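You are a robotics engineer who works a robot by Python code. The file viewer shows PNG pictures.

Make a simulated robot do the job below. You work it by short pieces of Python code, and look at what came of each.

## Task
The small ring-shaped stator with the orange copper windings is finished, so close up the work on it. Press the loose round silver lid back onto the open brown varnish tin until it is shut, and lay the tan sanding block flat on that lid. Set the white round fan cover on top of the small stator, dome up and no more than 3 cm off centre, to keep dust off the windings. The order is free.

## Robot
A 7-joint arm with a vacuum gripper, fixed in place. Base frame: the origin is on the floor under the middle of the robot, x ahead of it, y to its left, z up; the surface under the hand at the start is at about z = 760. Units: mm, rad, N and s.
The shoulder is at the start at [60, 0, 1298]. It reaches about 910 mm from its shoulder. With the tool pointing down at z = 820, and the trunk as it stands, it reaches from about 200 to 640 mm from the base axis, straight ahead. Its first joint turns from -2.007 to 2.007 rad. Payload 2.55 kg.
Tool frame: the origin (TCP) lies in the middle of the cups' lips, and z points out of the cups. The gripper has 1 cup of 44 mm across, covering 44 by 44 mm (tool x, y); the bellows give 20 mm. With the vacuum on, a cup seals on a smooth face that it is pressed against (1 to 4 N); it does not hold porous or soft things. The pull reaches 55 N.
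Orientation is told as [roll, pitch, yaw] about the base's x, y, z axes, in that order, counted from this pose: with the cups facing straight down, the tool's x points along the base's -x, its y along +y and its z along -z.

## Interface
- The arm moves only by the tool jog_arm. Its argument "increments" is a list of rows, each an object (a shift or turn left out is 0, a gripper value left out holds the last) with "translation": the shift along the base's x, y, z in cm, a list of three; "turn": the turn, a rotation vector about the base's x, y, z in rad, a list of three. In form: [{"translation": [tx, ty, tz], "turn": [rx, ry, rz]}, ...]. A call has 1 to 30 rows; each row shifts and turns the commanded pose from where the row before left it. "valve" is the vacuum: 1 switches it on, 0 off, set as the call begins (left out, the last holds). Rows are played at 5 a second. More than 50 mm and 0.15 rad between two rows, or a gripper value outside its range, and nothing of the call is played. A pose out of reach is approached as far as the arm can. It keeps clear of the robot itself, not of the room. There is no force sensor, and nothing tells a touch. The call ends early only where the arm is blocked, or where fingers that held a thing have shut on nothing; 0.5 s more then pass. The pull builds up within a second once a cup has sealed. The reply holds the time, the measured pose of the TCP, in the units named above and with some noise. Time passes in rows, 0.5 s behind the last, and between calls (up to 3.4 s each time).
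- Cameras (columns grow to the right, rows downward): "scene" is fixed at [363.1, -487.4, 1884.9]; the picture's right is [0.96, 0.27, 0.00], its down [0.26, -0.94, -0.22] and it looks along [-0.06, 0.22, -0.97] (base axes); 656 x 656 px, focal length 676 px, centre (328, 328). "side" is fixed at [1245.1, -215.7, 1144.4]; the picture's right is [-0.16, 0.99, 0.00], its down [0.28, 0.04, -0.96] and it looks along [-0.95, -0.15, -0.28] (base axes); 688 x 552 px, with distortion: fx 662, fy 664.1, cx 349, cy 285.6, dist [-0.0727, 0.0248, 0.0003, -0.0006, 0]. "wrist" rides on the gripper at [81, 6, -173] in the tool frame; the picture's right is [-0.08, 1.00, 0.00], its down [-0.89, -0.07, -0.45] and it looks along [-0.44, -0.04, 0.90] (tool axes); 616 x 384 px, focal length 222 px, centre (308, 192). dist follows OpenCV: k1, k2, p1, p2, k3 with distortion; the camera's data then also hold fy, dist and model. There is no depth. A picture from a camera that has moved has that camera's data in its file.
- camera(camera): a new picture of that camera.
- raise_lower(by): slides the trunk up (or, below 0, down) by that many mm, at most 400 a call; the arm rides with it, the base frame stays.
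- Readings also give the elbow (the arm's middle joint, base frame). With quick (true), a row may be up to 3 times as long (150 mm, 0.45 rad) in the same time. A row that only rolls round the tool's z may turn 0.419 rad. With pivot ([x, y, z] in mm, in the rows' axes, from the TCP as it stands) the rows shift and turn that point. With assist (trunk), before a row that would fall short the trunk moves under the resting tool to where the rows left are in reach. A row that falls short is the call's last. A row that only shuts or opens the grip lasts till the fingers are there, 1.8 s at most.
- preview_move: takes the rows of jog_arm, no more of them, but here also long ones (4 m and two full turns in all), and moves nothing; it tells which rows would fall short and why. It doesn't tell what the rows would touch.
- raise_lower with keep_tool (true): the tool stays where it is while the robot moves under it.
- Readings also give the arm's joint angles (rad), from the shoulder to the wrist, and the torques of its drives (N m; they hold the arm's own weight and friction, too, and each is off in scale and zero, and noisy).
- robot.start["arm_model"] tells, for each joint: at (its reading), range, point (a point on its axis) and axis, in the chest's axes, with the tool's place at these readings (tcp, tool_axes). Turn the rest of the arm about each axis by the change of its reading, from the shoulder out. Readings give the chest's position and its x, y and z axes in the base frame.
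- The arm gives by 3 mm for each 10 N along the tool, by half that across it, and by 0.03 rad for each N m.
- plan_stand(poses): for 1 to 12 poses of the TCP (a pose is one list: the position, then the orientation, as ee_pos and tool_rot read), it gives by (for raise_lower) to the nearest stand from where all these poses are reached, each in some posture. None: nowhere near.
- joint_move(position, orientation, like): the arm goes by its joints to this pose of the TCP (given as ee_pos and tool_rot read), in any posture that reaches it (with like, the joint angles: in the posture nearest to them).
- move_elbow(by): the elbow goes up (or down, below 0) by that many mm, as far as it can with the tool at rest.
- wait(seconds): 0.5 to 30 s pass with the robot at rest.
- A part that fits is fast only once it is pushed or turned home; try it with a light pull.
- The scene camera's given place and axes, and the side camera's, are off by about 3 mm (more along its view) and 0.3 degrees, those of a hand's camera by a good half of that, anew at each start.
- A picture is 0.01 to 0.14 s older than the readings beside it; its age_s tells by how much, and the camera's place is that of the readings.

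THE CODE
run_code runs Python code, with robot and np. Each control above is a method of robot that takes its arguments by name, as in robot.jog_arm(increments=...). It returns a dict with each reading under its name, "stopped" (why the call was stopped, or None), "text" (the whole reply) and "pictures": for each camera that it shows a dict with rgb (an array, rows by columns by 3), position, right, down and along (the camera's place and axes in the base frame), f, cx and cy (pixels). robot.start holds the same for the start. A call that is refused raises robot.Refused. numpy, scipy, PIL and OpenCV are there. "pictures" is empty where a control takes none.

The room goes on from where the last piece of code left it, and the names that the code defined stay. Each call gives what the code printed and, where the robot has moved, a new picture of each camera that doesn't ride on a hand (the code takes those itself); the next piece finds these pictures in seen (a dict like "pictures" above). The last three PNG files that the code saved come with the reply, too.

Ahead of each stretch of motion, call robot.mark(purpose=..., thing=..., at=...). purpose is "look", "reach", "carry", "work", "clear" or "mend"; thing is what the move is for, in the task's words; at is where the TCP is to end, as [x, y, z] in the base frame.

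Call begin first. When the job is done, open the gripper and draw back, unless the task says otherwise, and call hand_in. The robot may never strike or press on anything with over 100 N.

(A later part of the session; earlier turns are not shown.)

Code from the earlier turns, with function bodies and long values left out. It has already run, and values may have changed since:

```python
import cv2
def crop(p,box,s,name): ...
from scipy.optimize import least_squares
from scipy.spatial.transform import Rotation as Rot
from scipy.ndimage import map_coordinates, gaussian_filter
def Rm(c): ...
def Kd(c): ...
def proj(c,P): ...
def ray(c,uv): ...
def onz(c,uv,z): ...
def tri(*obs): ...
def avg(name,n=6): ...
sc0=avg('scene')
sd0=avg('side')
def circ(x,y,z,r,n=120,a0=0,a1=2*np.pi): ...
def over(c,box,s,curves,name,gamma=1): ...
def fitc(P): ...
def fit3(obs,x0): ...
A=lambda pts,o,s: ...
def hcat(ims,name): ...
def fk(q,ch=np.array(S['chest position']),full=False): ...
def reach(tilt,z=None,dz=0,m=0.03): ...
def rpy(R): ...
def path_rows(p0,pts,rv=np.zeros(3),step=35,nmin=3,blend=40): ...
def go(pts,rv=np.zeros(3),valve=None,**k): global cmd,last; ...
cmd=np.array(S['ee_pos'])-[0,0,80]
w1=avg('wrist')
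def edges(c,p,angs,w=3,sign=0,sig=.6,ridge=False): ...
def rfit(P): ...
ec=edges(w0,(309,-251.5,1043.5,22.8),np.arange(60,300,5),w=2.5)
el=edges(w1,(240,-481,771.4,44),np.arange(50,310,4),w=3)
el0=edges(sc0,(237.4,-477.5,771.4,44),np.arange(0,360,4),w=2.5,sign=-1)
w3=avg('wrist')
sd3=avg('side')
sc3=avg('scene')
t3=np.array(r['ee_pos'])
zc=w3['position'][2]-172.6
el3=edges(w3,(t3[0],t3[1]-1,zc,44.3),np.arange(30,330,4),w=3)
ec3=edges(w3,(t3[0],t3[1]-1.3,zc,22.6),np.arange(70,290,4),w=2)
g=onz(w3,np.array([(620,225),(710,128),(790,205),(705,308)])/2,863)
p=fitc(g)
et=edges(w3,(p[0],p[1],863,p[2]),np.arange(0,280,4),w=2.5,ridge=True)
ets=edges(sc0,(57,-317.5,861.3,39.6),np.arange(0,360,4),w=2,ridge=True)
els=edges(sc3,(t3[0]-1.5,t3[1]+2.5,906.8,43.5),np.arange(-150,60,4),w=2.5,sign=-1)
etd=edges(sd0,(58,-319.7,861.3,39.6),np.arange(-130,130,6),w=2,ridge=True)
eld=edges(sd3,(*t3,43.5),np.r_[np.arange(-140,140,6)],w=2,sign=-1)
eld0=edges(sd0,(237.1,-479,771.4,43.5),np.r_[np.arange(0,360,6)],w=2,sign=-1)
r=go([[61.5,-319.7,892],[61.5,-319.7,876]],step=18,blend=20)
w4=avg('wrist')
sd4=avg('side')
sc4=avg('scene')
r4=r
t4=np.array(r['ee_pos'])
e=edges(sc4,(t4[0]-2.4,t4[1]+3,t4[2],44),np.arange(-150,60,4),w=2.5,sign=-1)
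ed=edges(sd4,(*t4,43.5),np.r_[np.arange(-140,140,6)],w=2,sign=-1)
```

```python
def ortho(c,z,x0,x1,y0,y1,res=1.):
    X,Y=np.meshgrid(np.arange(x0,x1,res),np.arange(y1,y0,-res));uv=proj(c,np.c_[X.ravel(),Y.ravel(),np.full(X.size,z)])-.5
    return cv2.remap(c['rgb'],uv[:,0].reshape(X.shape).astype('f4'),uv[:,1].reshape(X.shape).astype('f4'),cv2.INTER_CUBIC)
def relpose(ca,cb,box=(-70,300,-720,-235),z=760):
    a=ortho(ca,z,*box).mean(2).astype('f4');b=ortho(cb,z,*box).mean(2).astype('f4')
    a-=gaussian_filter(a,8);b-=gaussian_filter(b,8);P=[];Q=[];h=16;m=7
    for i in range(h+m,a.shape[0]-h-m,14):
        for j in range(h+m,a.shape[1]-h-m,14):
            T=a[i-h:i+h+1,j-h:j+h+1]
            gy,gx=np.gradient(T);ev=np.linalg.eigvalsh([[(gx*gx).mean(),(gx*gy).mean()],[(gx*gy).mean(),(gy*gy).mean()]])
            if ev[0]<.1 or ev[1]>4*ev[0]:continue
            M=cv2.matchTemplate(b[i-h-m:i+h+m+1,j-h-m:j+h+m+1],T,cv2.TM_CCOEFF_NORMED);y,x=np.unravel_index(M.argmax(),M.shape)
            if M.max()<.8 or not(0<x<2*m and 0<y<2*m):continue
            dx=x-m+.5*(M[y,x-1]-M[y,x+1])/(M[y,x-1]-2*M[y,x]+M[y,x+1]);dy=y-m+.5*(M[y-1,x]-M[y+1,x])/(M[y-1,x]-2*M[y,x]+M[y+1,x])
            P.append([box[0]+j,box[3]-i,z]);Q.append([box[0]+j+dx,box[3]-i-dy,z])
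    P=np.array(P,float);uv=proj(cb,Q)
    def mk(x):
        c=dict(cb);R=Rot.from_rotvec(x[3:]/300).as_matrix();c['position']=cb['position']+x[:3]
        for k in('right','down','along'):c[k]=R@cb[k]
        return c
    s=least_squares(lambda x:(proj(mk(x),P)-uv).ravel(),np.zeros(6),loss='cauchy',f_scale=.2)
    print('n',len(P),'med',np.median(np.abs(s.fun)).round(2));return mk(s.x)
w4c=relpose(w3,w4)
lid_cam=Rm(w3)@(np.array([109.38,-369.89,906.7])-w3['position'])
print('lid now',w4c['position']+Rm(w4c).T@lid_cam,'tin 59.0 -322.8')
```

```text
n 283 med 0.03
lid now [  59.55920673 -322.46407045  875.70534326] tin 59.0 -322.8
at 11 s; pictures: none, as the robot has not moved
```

```python
robot.mark(purpose='work',thing='round silver lid',at=[60.7,-319.9,860])
r=go([[60.7,-319.9,873],[60.7,-319.9,852]],step=5,blend=1)
def lidstate(name='a.png'):
    w=avg('wrist');sd=avg('side');t=np.array(last['ee_pos'])
    best=None
    g=sd['rgb'].mean(2)
    for z in np.arange(858,880,1.):
        uv=proj(sd,circ(57.5,-319.5,z,41,40,-1.4,1.4));uo=proj(sd,circ(57.5,-319.5,z-4,44,40,-1.4,1.4))
        s=map_coordinates(g,(uv-.5).T[::-1],order=1).mean()-map_coordinates(g,(uo-.5).T[::-1],order=1).mean()
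        if best is None or s>best[0]:best=(s,z)
    e=edges(sd,(57.5,-319.5,best[1]-1,43.5),np.arange(-140,140,6),w=2.5,sign=-1)
    s=least_squares(lambda p:np.linalg.norm(onz(sd,e,p[1])[:,:2]-[57.5,p[0]],axis=1)-43.5,[-319.5,best[1]],loss='soft_l1')
    print('lid y,z',s.x.round(2),'cam-based tcp z',w['position'][2]-172.6)
    hcat([over(sd,(355,215,435,315),10,[e],None),over(w,(240,115,375,250),7,[ec],None)],name);return w,sd
w5,sd5=lidstate()
```

```text
cmd [  60.7 -319.9  852. ] rows 7
clock: 13.1
ee_pos: [59.9, -319.6, 860.1]
tool_rot: [0.0, 0.0, -0.001]
joint angles: [1.569, 0.431, 0.475, 1.983, -0.003, 0.257, -1.564]
joint torques: [0.59, 11.56, 9.63, 2.64, -0.14, -1.89, 0.02]
elbow: [63.5, -212.4, 1430.8]
joints allow a turn about the tool's z of: [4.538, -1.396]
trunk travel left (down, up): [-770.0, 220.0]
chest position: [-1.0, 4.7, 1217.5]
chest axes: [[1.0, 0.0001, 0.0011], [-0.0001, 1.0, -0.0041], [-0.0011, 0.0041, 1.0]]
lid y,z [-320.    863.55] cam-based tcp z 859.4
at 13 s; pictures: scene, side, a.png
```

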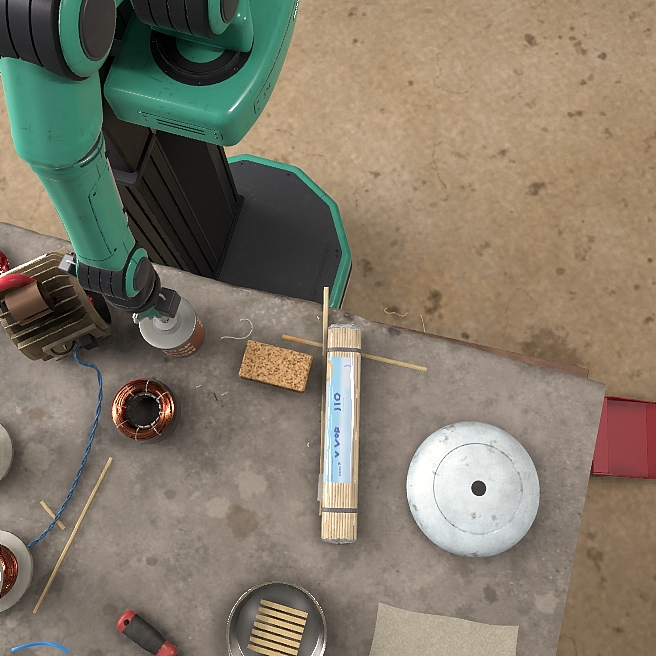

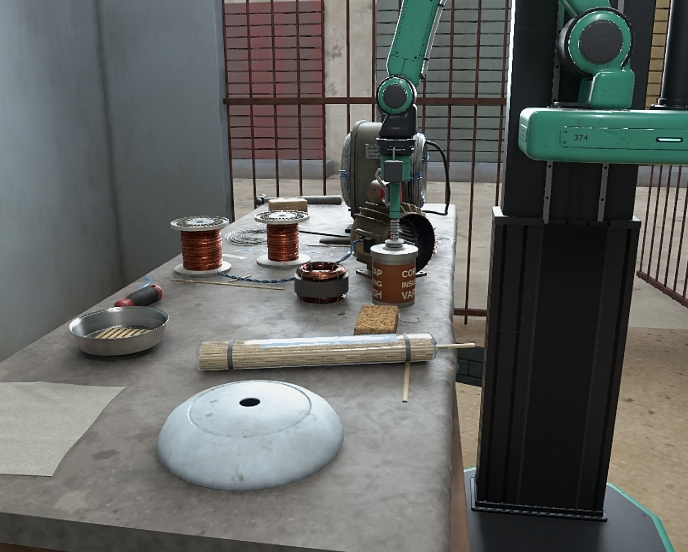

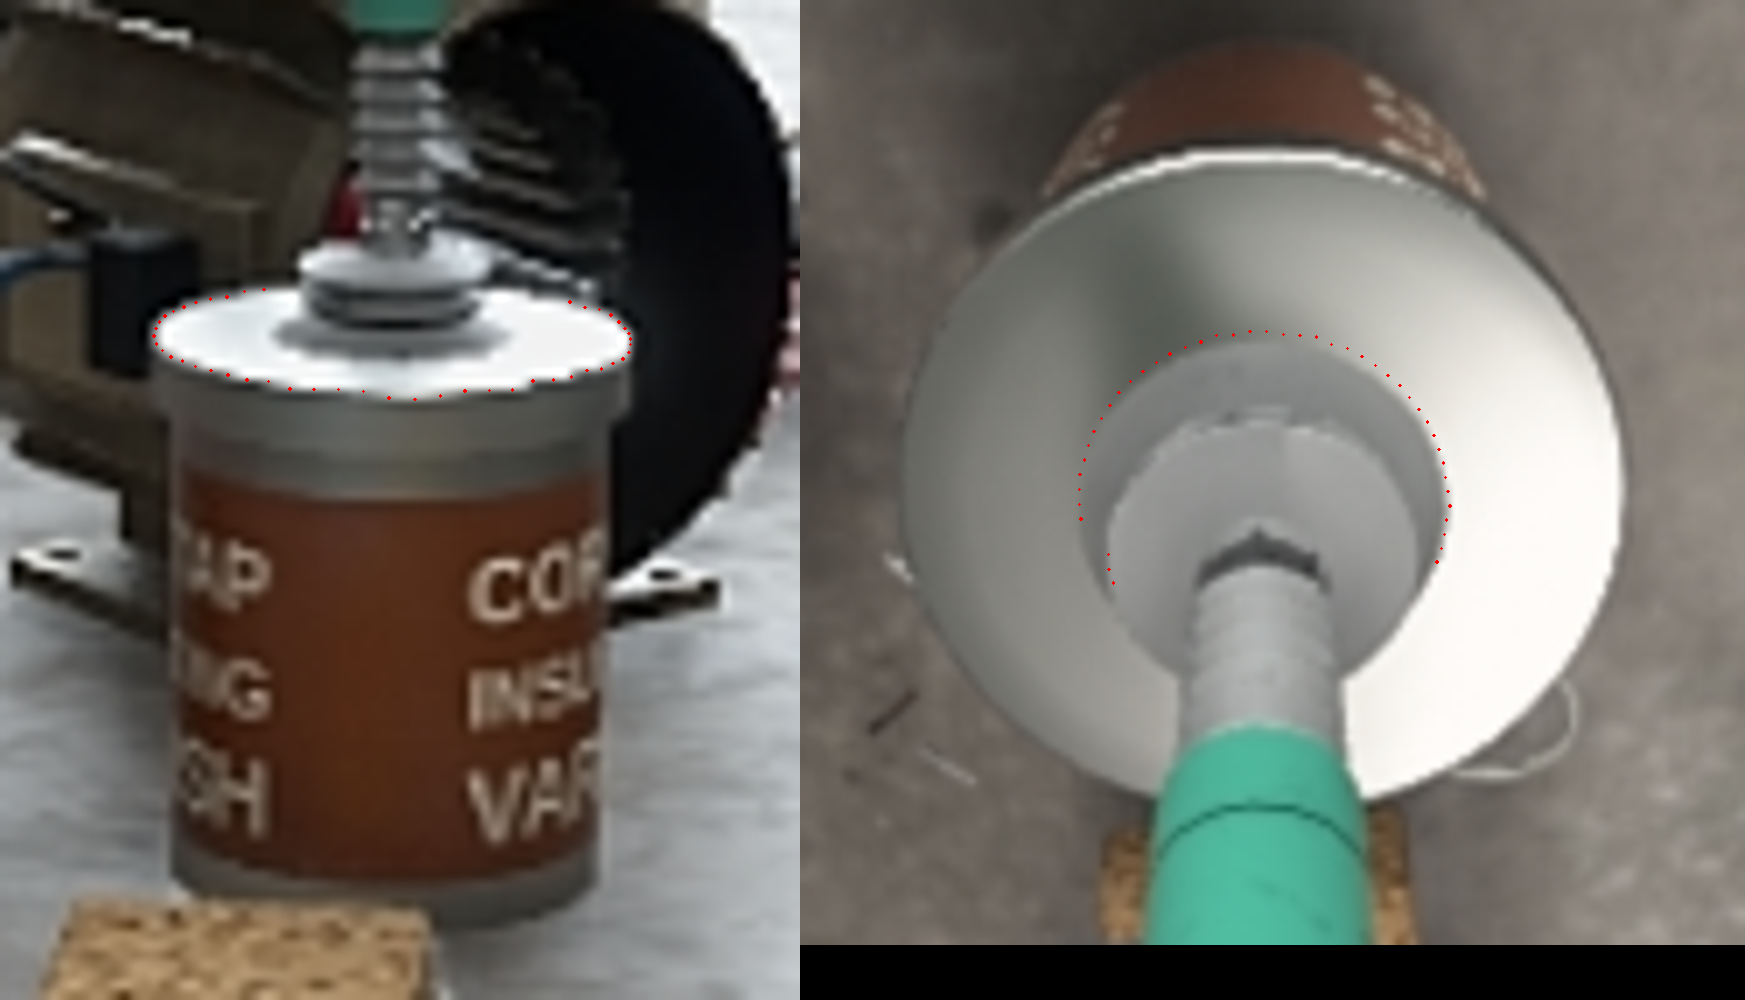

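```python
r=go([[60.7,-319.2,842]],step=3.5)
w6,sd6=lidstate()
def force(r,ref):
    q=np.array(r['joint angles']);p,T,ps,ax=fk(q,np.array(r['chest position']),True)
    J=np.array([np.cross(a,p-o)/1000 for a,o in zip(ax,ps)]);return np.linalg.lstsq(J,np.array(r['joint torques'])-ref['joint torques'],rcond=None)[0].round(1)
print(force(r,r4))
```

```text
cmd [  60.7 -319.2  842. ] rows 4
clock: 14.3
ee_pos: [59.0, -320.6, 855.7]
tool_rot: [-0.001, 0.0, -0.001]
joint angles: [1.567, 0.447, 0.482, 1.972, -0.003, 0.244, -1.564]
joint torques: [-0.23, 15.44, 12.2, 2.92, -0.12, -2.38, 0.11]
elbow: [60.6, -214.3, 1426.4]
joints allow a turn about the tool's z of: [4.538, -1.396]
trunk travel left (down, up): [-770.0, 220.0]
chest position: [-1.6, 5.5, 1218.4]
chest axes: [[1.0, 0.0001, 0.0012], [-0.0001, 1.0, -0.005], [-0.0012, 0.005, 1.0]]
lid y,z [-320.02  863.54] cam-based tcp z 854.7999999999998
[  2.  -10.3 -39.8]
at 14 s; pictures: scene, side, a.png
```

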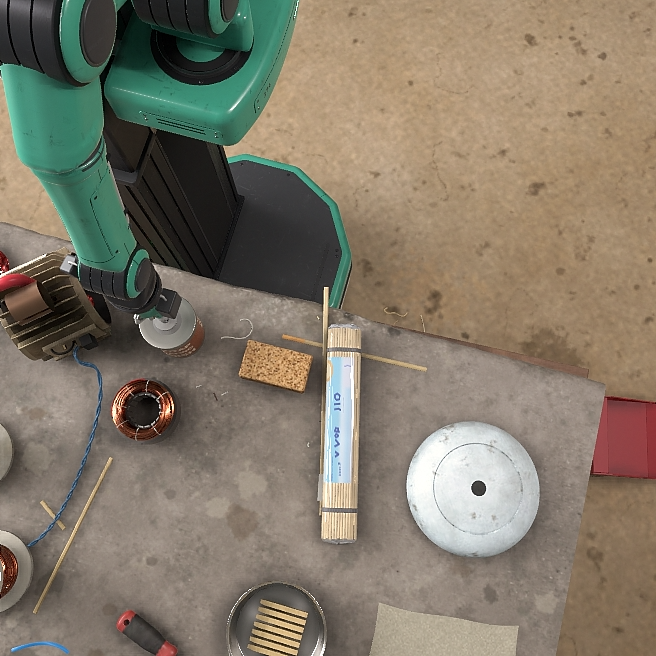

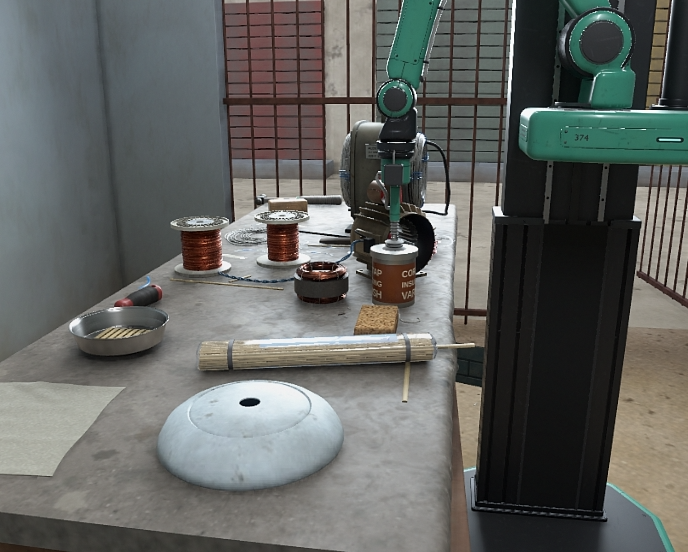

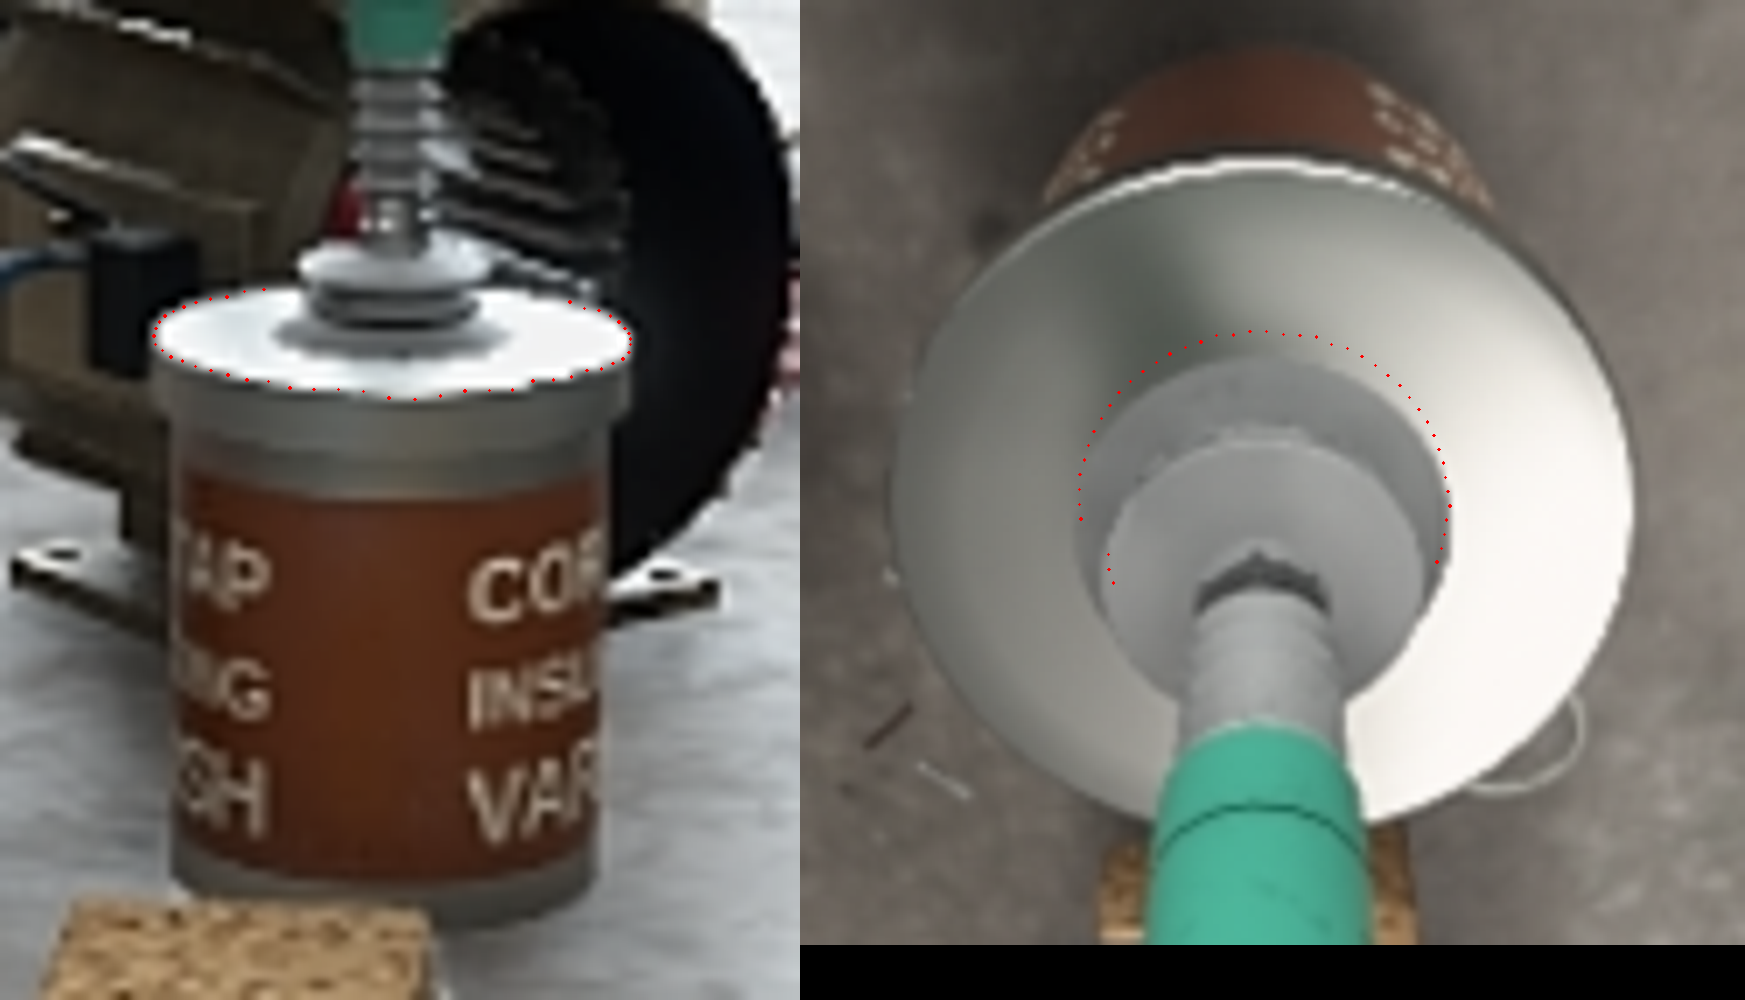

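```python
robot.mark(purpose='work',thing='round silver lid',at=[60.7,-319.6,870])
r=go([[60.7,-319.6,870]],step=8)
w7,sd7=lidstate();print(force(r,r4))
def shift(a,b,box):
    A_=a['rgb'][box[1]:box[3],box[0]:box[2]].mean(2).astype('f4');B_=b['rgb'][box[1]:box[3],box[0]:box[2]].mean(2).astype('f4')
    A_=cv2.resize(A_,None,fx=8,fy=8,interpolation=cv2.INTER_CUBIC);B_=cv2.resize(B_,None,fx=8,fy=8,interpolation=cv2.INTER_CUBIC)
    M=cv2.matchTemplate(B_,A_[40:-40,40:-40],cv2.TM_CCOEFF_NORMED);y,x=np.unravel_index(M.argmax(),M.shape);return (x-40)/8,(y-40)/8,M.max()
print('label shift px',shift(sd6,sd7,(370,263,418,306)))
hcat([over(sd6,(355,215,435,315),10,[],None),over(sd7,(355,215,435,315),10,[],None)],'a.png')
```

```text
cmd [  60.7 -319.6  870. ] rows 5
clock: 16.3
ee_pos: [60.4, -320.7, 870.5]
tool_rot: [0.0, 0.0, 0.001]
joint angles: [1.567, 0.398, 0.468, 2.004, -0.003, 0.276, -1.564]
joint torques: [-0.17, 5.85, 6.4, 3.87, 0.02, 0.02, 0.01]
elbow: [64.2, -205.1, 1438.4]
joints allow a turn about the tool's z of: [4.538, -1.396]
trunk travel left (down, up): [-770.0, 220.0]
chest position: [-1.6, 1.2, 1219.4]
chest axes: [[1.0, 0.0, 0.0011], [0.0, 1.0, -0.0018], [-0.0011, 0.0018, 1.0]]
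lid y,z [-320.42  878.59] cam-based tcp z 869.1
[ 1.8 -1.2  0.3]
label shift px (np.float64(0.25), np.float64(2.875), np.float32(0.4141202))
at 16 s; pictures: scene, side, a.png
```

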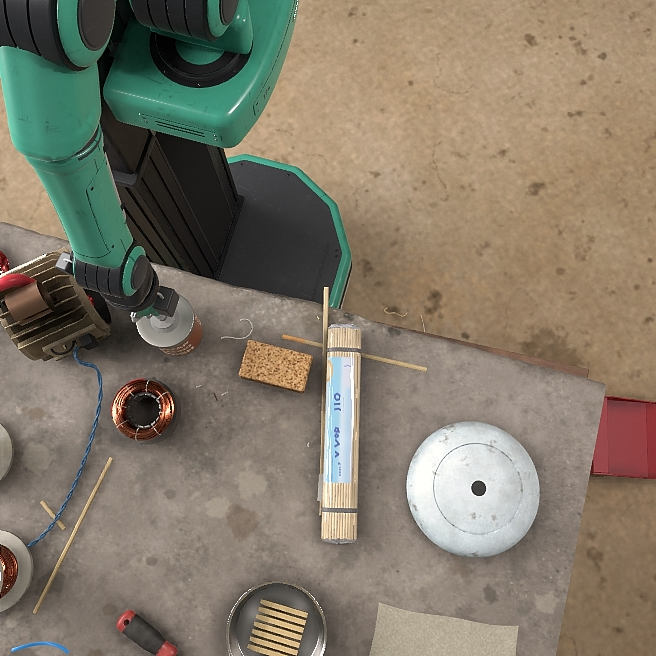

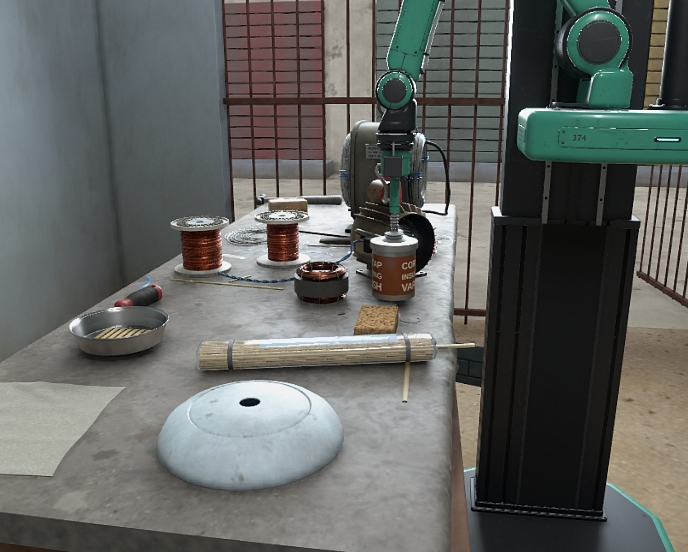

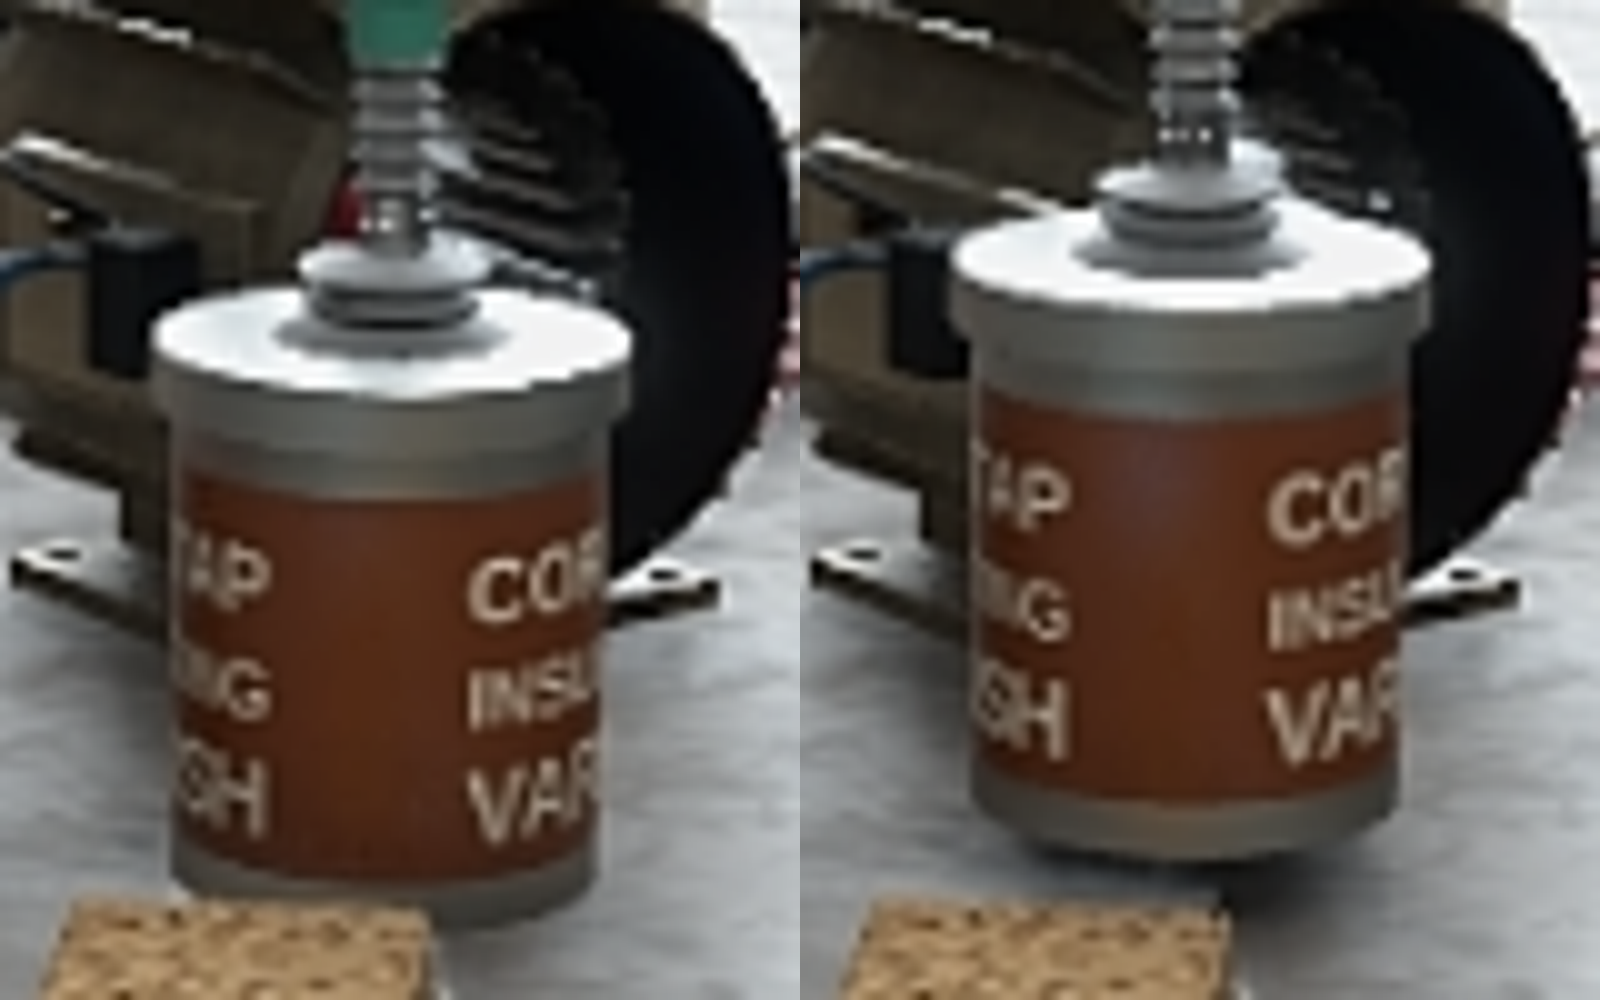

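```python
print('edge',onz(w3,np.array([(857,60),(843,160),(828,260)])/2,760).round(0))
bs=onz(sc0,A([(633,279),(595,422),(855,486),(892,345)],(90,270),4),790.5);print(bs.round(1),bs.mean(0)+[3,-3,0])
bw=onz(w1,np.array([(1068,172),(888,190),(864,427),(990,413)])/2,790.5);print(bw.round(1),bw.mean(0))
st_w=A([(68,320),(290,68),(590,390),(390,632),(130,510),(140,125),(520,200),(540,545)],(165,50),6)
st_s=A([(557,905),(715,745),(872,890),(705,1052),(603,795),(826,787),(828,1000),(597,1010)],(0,230),5)
for z in (810,815,820):print(z,fitc(onz(w3,st_w,z)),fitc(onz(sc0,st_s,z)))
over(sd0,(285,245,360,315),14,[circ(52,-458,820,40),circ(52,-458,760,40,40,-1.5,1.5),circ(52,-458,825,40)],'a.png')
```

```text
edge [[ -14. -216.  760.]
 [  39. -217.  760.]
 [ 102. -218.  760.]]
[[ 173.9 -299.6  790.5]
 [ 176.5 -360.9  790.5]
 [ 286.  -357.6  790.5]
 [ 284.6 -297.6  790.5]] [ 233.25600452 -331.91664113  790.5       ]
[[ 177.2 -302.5  790.5]
 [ 178.2 -369.9  790.5]
 [ 287.1 -361.1  790.5]
 [ 283.9 -301.1  790.5]] [ 231.59220519 -333.64571532  790.5       ]
810 [  52.77 -465.68   50.06    0.88] [  49.28 -456.08   49.37    0.55]
815 [  52.32 -463.75   49.13    0.86] [  50.74 -456.23   49.14    0.54]
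820 [  51.88 -461.82   48.2     0.84] [  52.2  -456.37   48.91    0.54]
at 16 s; pictures: a.png
```

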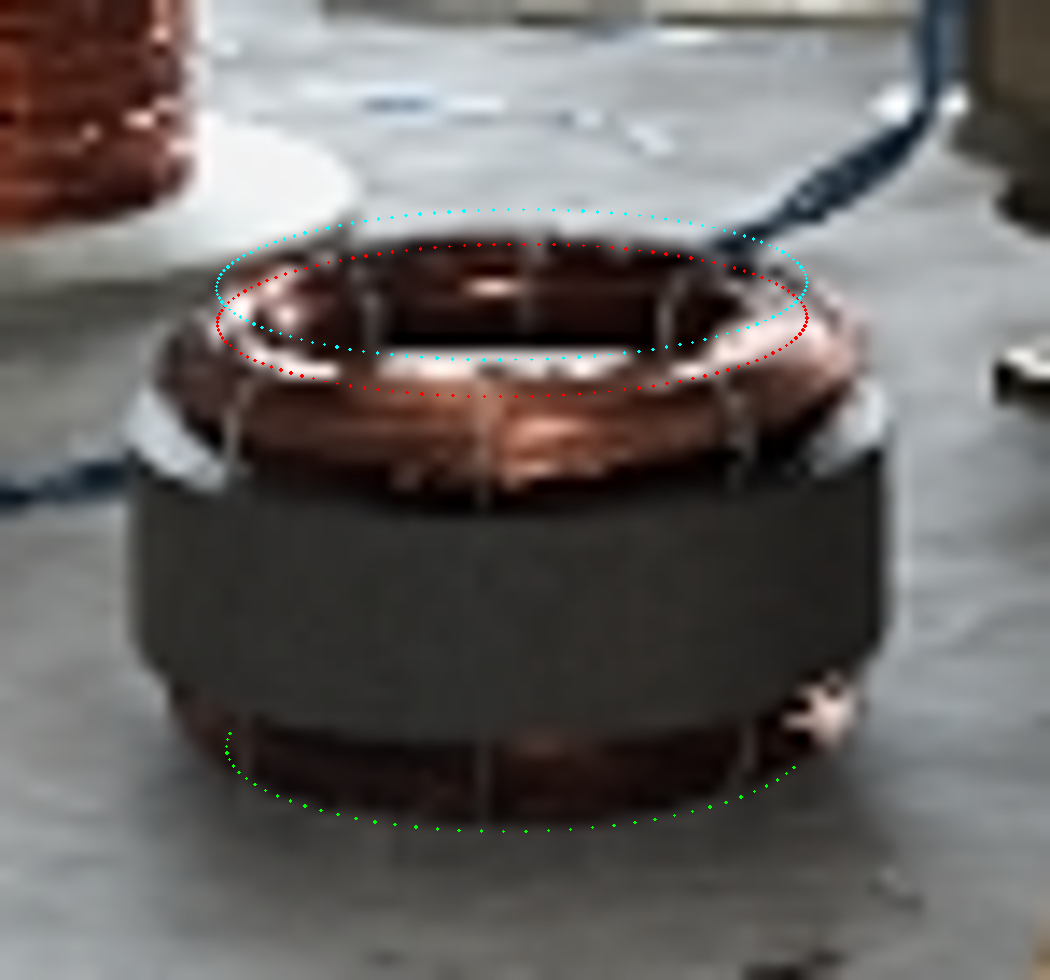

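```python
robot.mark(purpose='carry',thing='brown varnish tin with its lid',at=[60.7,-306.6,854])
r=go([[60.7,-306.6,864],[60.7,-306.6,853.5]],step=6,blend=5)
def release_go(pts,rv=np.zeros(3),hold=3,**k):
    global cmd,last
    rows=[{'translation':[0,0,0]}]*hold+path_rows(cmd,pts,rv,**k)
    last=robot.jog_arm(increments=rows,valve=0);cmd=np.array(pts[-1],float);print('cmd',cmd,len(rows));print(last['text']);return last
if not r['stopped']:
    robot.mark(purpose='clear',thing='round silver lid',at=[66,-307,888])
    r=release_go([[60.7,-306.6,878],[66,-307,888]],step=15,blend=6)
    if not r['stopped'] and r['joint torques'][1]<-4:
        robot.mark(purpose='reach',thing='tan sanding block',at=[232.5,-331.5,788])
        r=go([[130,-316,893],[232.5,-331.5,860],[232.5,-331.5,812]],step=32,blend=35)
w8=avg('wrist');sc8=avg('scene');sd8=avg('side');r8=r
crop(w8,(158,42,458,292),4,'a.png')
```

```text
cmd [  60.7 -306.6  853.5] rows 6
clock: 17.7
ee_pos: [59.7, -308.0, 855.9]
tool_rot: [-0.001, 0.0, 0.001]
joint angles: [1.566, 0.412, 0.501, 2.018, -0.007, 0.211, -1.559]
joint torques: [0.0, 6.71, 7.04, 3.63, 0.14, 0.01, 0.03]
elbow: [60.1, -212.3, 1429.4]
joints allow a turn about the tool's z of: [4.538, -1.396]
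trunk travel left (down, up): [-770.0, 220.0]
chest position: [-1.9, 1.5, 1219.6]
chest axes: [[1.0, 0.0, 0.0013], [0.0, 1.0, -0.0021], [-0.0013, 0.0021, 1.0]]
cmd [  66. -307.  888.] 7
clock: 20.6
ee_pos: [65.5, -308.5, 888.1]
tool_rot: [-0.001, -0.001, 0.001]
joint angles: [1.552, 0.311, 0.464, 2.079, 0.002, 0.286, -1.552]
joint torques: [-0.16, -10.26, -7.49, -1.66, -0.02, 0.0, 0.06]
elbow: [63.5, -183.1, 1454.0]
joints allow a turn about the tool's z of: [4.538, -1.396]
trunk travel left (down, up): [-770.0, 220.0]
chest position: [-0.6, 0.1, 1218.0]
chest axes: [[1.0, 0.0, 0.0007], [0.0, 1.0, 0.0003], [-0.0007, -0.0003, 1.0]]
cmd [ 232.5 -331.5  812. ] rows 9
clock: 23.4
ee_pos: [231.3, -333.4, 813.4]
tool_rot: [-0.001, 0.0, -0.001]
joint angles: [1.096, 0.646, 0.469, 1.744, -0.002, 0.281, -1.093]
joint torques: [0.28, -13.37, -8.18, -1.74, 0.09, -0.03, -0.01]
elbow: [177.2, -222.3, 1381.2]
joints allow a turn about the tool's z of: [4.014, -1.92]
trunk travel left (down, up): [-770.0, 220.0]
chest position: [0.6, -0.0, 1217.8]
chest axes: [[1.0, 0.0, -0.0001], [0.0, 1.0, 0.0005], [0.0001, -0.0005, 1.0]]
at 23 s; pictures: scene, side, a.png
```

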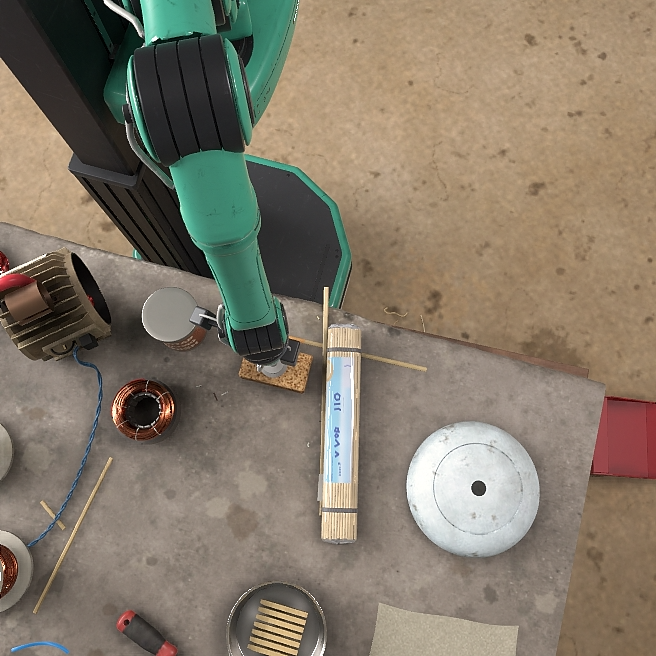

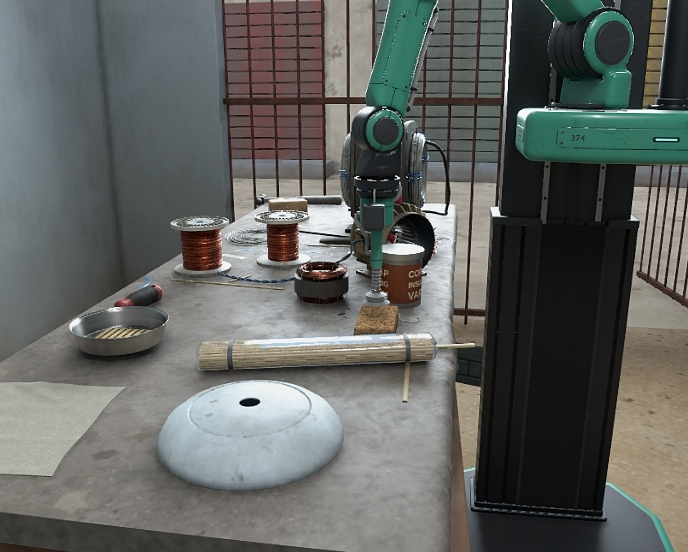

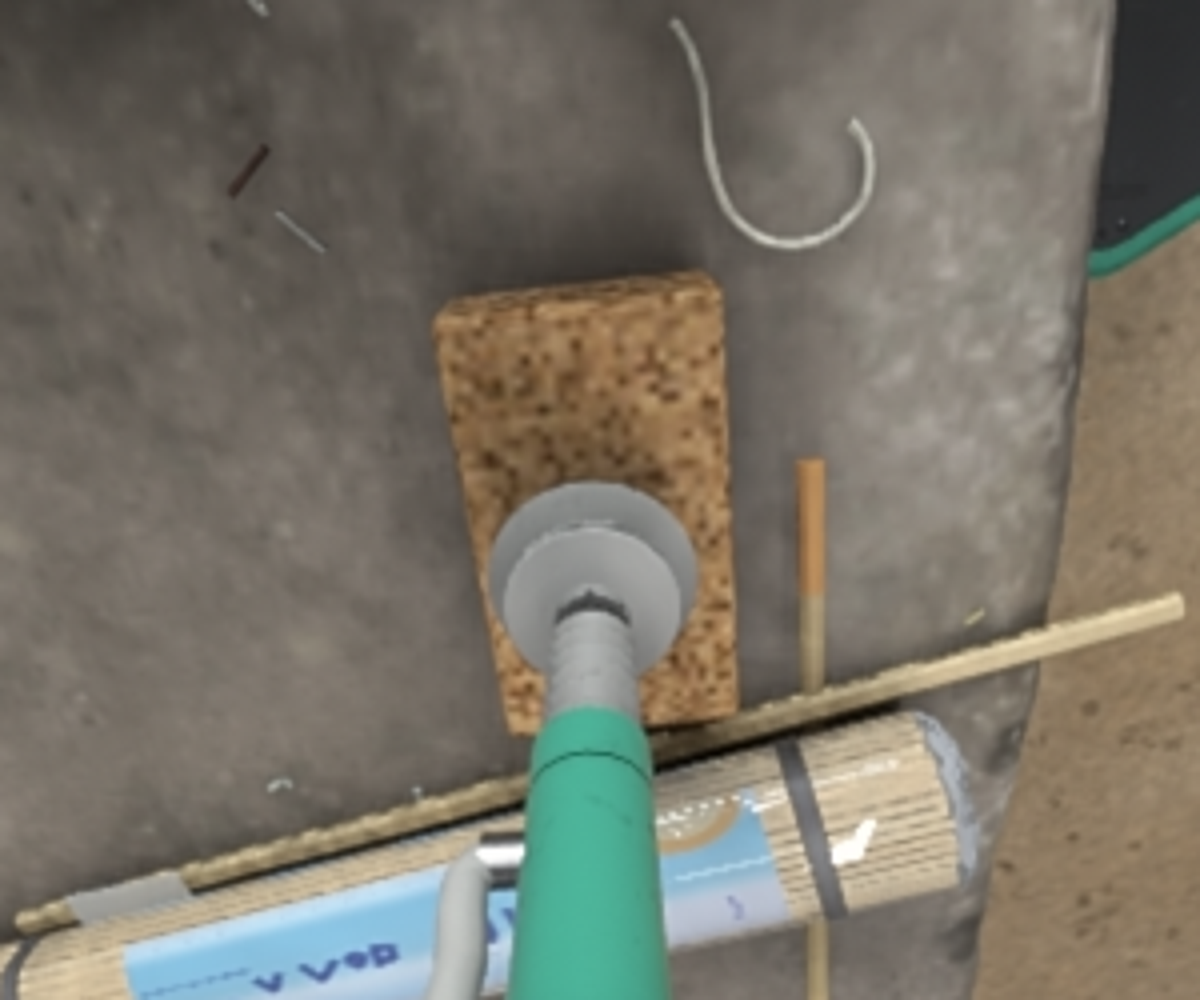

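```python
b=onz(w8,A([(432,322),(722,284),(740,715),(508,736)],(158,42),4),790).mean(0)
cup=rfit(onz(w8,ec,w8['position'][2]-172.6))[0];d=b[:2]-cup[:2];print('block',b,'cup',cup,d)
e=edges(sc8,(56.6,-304,863.5,44),np.arange(0,360,4),w=3,sign=-1);print('tin in scene',rfit(onz(sc8,e,863.5)))
d=np.clip(d,-3,3)
r=go([[cmd[0]+d[0],cmd[1]+d[1],787]],valve=1,step=9)
print(force(r,r8))
if not r['stopped'] and r['joint torques'][1]>-3:
    robot.mark(purpose='carry',thing='tan sanding block',at=[60.5,-306.6,893])
    r=go([[cmd[0]-5,cmd[1],925],[60.5,-306.6,922],[60.5,-306.6,903]],step=30,blend=50)
w9=avg('wrist');sc9=avg('scene');sd9=avg('side');r9=r
hcat([over(sd9,(360,205,440,315),9,[],None),over(sc9,(115,260,225,370),9,[],None)],'a.png')
```

```text
block [ 232.06316137 -332.51757784  790.        ] cup [ 232.35 -334.54   22.63] [-0.28683863  2.02242216]
tin in scene (array([  56.64, -306.43,   43.39]), np.float64(0.34))
cmd [ 232.21316137 -329.47757784  787.        ] rows 4
clock: 24.7
ee_pos: [230.7, -330.6, 790.1]
tool_rot: [-0.003, 0.004, -0.001]
joint angles: [1.089, 0.716, 0.482, 1.693, -0.026, 0.253, -1.061]
joint torques: [0.76, 10.43, 9.55, 5.21, -0.19, 0.27, 0.04]
elbow: [181.7, -232.1, 1359.4]
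joints allow a turn about the tool's z of: [4.014, -1.92]
trunk travel left (down, up): [-770.0, 220.0]
chest position: [-2.9, 1.5, 1217.7]
chest axes: [[1.0, 0.0001, 0.0013], [-0.0001, 1.0, -0.0022], [-0.0013, 0.0022, 1.0]]
[ -1.3  -0.4 -63.6]
cmd [  60.5 -306.6  903. ] rows 14
clock: 28.4
ee_pos: [60.2, -308.4, 903.5]
tool_rot: [-0.002, -0.001, -0.001]
joint angles: [1.569, 0.258, 0.473, 2.07, 0.0, 0.34, -1.567]
joint torques: [-0.29, 7.27, 7.33, 4.95, -0.05, 0.09, 0.03]
elbow: [60.7, -172.9, 1463.0]
joints allow a turn about the tool's z of: [4.538, -1.396]
trunk travel left (down, up): [-770.0, 220.0]
chest position: [-2.7, 1.3, 1217.6]
chest axes: [[1.0, 0.0, 0.0011], [0.0, 1.0, -0.002], [-0.0011, 0.002, 1.0]]
at 28 s; pictures: scene, side, a.png
```

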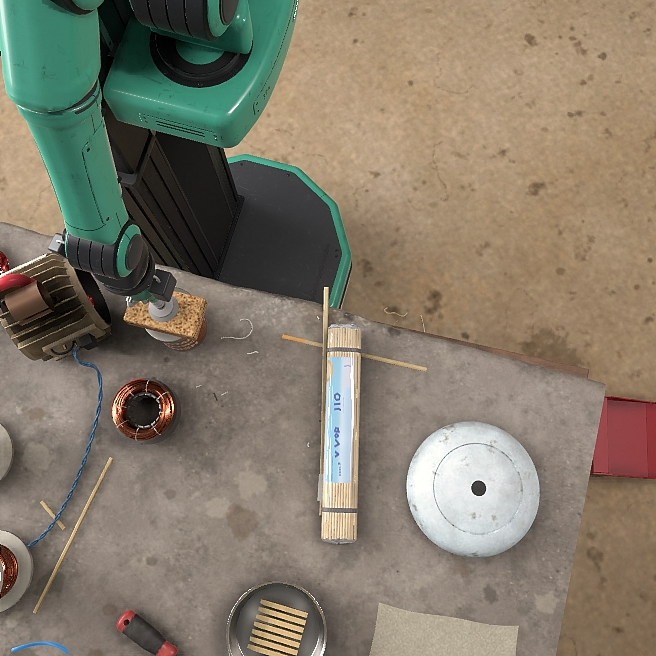

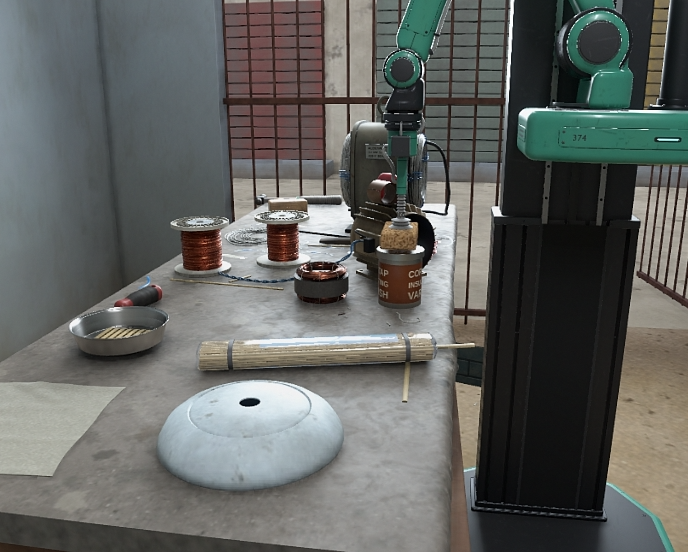

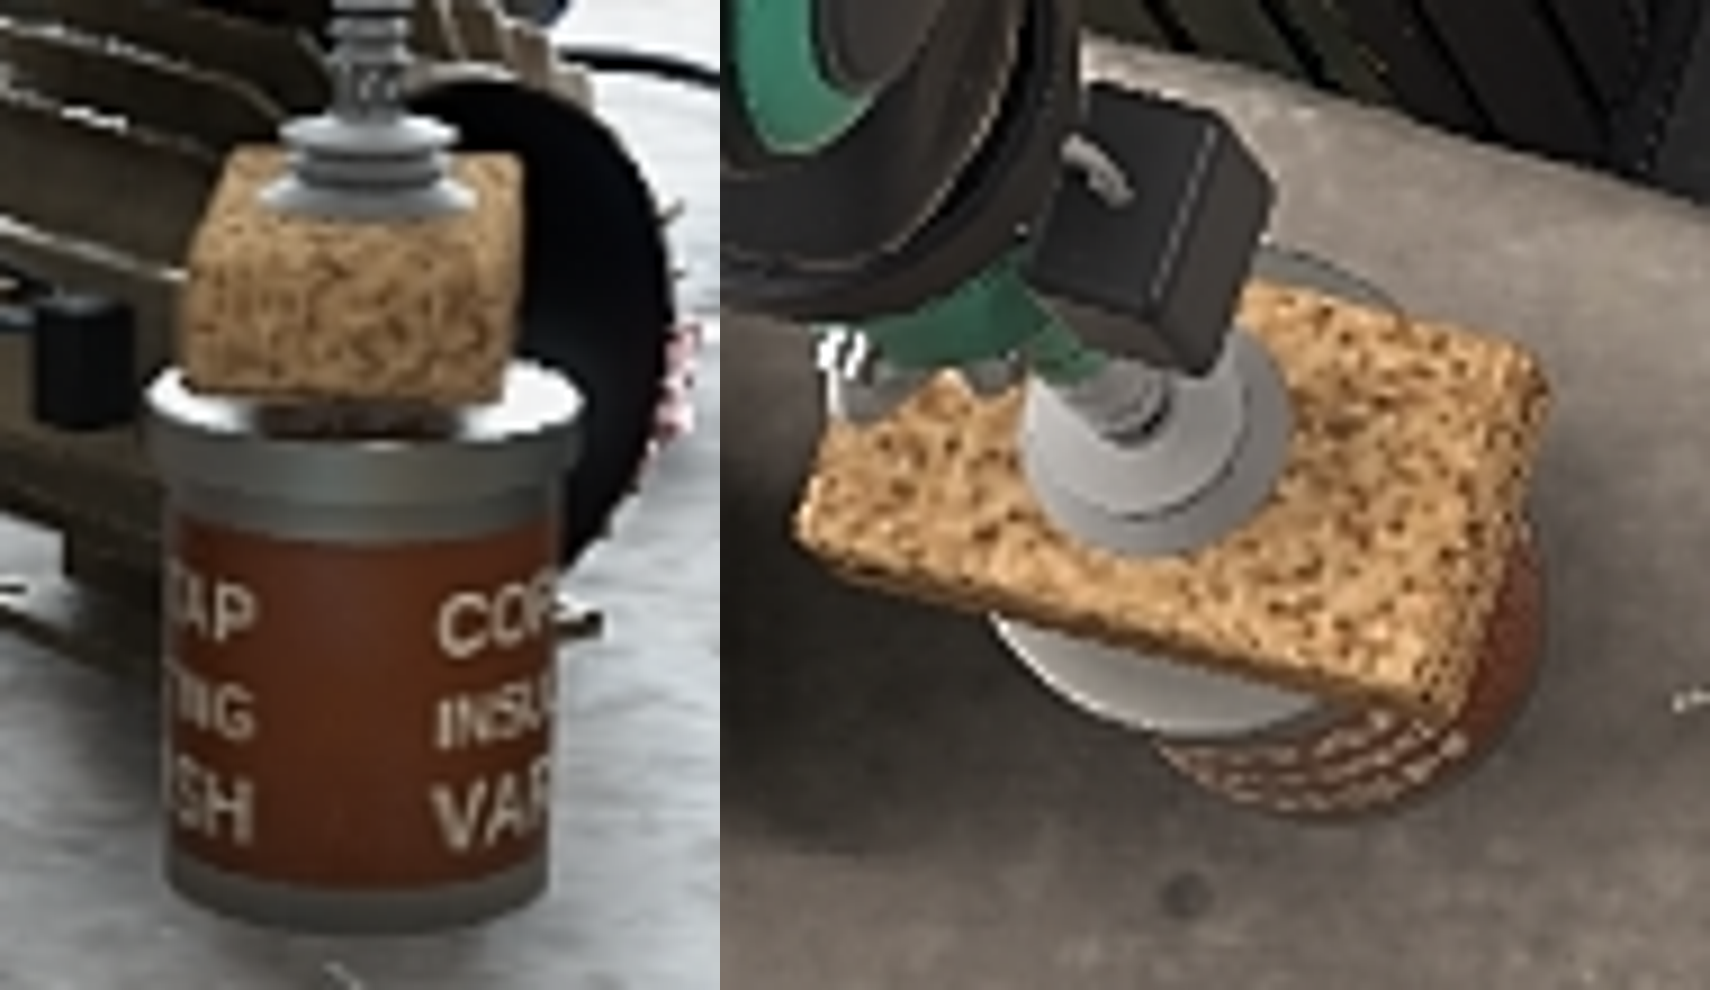

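```python
r=go([[60.2,-307,891.5]],step=5)
print(force(r,r9))
robot.mark(purpose='clear',thing='tan sanding block',at=[66,-309,915])
r=release_go([[60.2,-307,906],[66,-309,915]],step=15,blend=6)
cc=np.array([592,-434.5]);u=cc-np.array([60,-1]);u/=np.linalg.norm(u)
for tilt in (.14,.16,.18,.2):
    rv=np.array([u[1],-u[0],0])*tilt;ax=Rot.from_rotvec(rv).apply([0,0,-1])
    G=np.array([*(cc-41*u),803.7]);H=G-ax*30;V=G-ax*75
    print(tilt,robot.preview_move(increments=[{'translation':((V-cmd)/10).tolist(),'turn':rv.tolist()},{'translation':((H-V)/10).tolist()},{'translation':(ax*3.6).tolist()}])['text'])
print('motor top',tri((sc0,(45,300)),(sd0,(389,192))))
```

```text
cmd [  60.2 -307.   891.5] rows 3
clock: 29.3
ee_pos: [60.8, -308.7, 893.0]
tool_rot: [-0.004, -0.001, 0.001]
joint angles: [1.569, 0.288, 0.489, 2.053, 0.002, 0.311, -1.571]
joint torques: [-0.45, 8.65, 8.41, 4.93, 0.12, 0.06, -0.03]
elbow: [61.9, -181.1, 1455.7]
joints allow a turn about the tool's z of: [4.538, -1.396]
trunk travel left (down, up): [-770.0, 220.0]
chest position: [-2.9, 1.4, 1217.7]
chest axes: [[1.0, 0.0, 0.0013], [0.0, 1.0, -0.0021], [-0.0013, 0.0021, 1.0]]
[ 0.6 -1.  -5.4]
cmd [  66. -309.  915.] 6
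clock: 31.9
ee_pos: [64.8, -310.3, 916.4]
tool_rot: [-0.002, -0.001, 0.001]
joint angles: [1.552, 0.222, 0.459, 2.089, 0.005, 0.37, -1.555]
joint torques: [0.4, -9.82, -7.99, -2.22, 0.06, 0.08, 0.0]
elbow: [60.8, -157.0, 1470.1]
joints allow a turn about the tool's z of: [4.538, -1.396]
trunk travel left (down, up): [-770.0, 220.0]
chest position: [-1.6, -0.3, 1217.4]
chest axes: [[1.0, 0.0, 0.0007], [0.0, 1.0, 0.0002], [-0.0007, -0.0002, 1.0]]
0.14 every row is in reach
0.16 every row is in reach
0.18 every row is in reach
0.2 every row is in reach
motor top (array([ -99.1, -347.6,  944.2]), [1.0, 1.0])
at 32 s; pictures: scene, side
```

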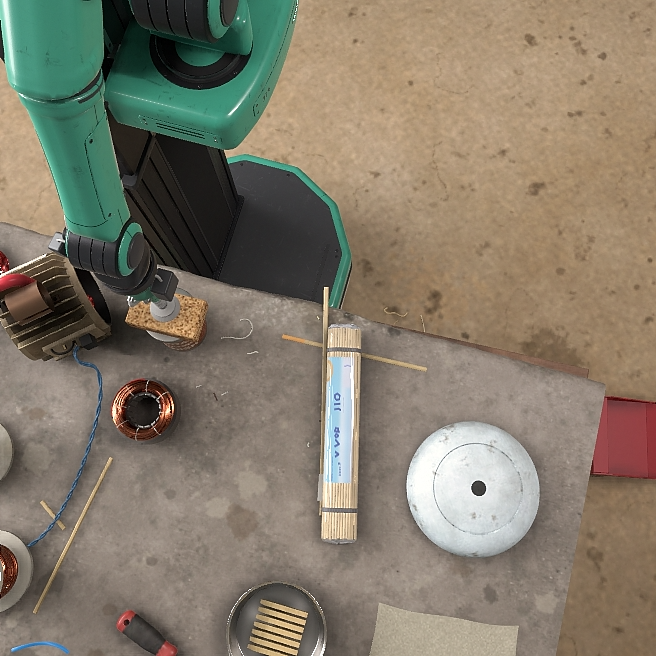

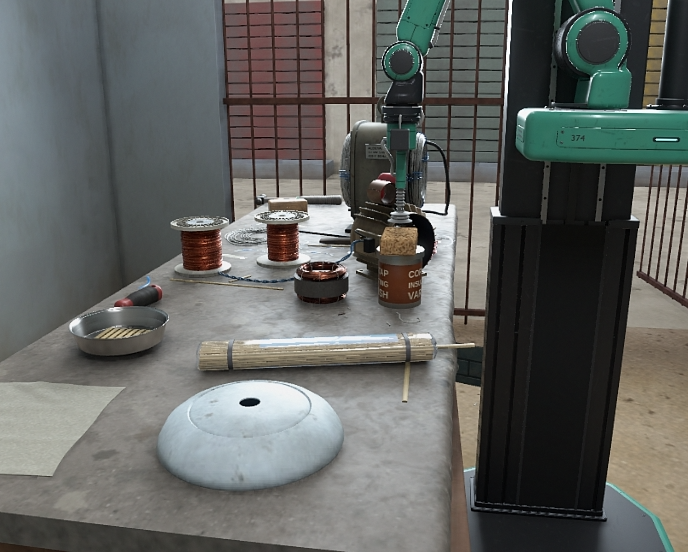

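```python
tilt=.145
rv=np.array([u[1],-u[0],0])*tilt;ax=Rot.from_rotvec(rv).apply([0,0,-1])
G=np.array([*(cc-41*u),803.7]);H=G-ax*25;V=G-ax*70
pts=[[160,-328,920],V,H]
pv=robot.preview_move(increments=path_rows(cmd,pts,rv,step=40,blend=50))['text'];print(pv)
if 'every row' in pv:
    robot.mark(purpose='reach',thing='white round fan cover',at=G.round(1).tolist())
    r=go(pts,rv,step=40,blend=50)
    w10=avg('wrist');sc10=avg('scene');sd10=avg('side');r10=r
    over(w10,(158,42,458,292),4,[circ(*cc,805.7,11.75,24),circ(*cc,799.6,69.2),circ(*cc,761,107.2),[G]],'a.png')
```

```text
every row is in reach
cmd [ 557.41556546 -406.31888652  828.43764765] rows 18
clock: 36.8
ee_pos: [556.0, -407.6, 830.4]
tool_rot: [-0.095, -0.112, 0.003]
joint angles: [0.686, 1.363, 0.059, 0.705, -0.003, 0.867, -0.681]
joint torques: [0.25, -18.98, -11.64, -4.74, 0.03, 0.02, -0.01]
elbow: [300.8, -198.3, 1235.7]
joints allow a turn about the tool's z of: [3.665, -2.269]
trunk travel left (down, up): [-770.0, 220.0]
chest position: [0.7, -0.4, 1218.8]
chest axes: [[1.0, 0.0, -0.0012], [0.0, 1.0, 0.0006], [0.0012, -0.0006, 1.0]]
at 37 s; pictures: scene, side, a.png
```

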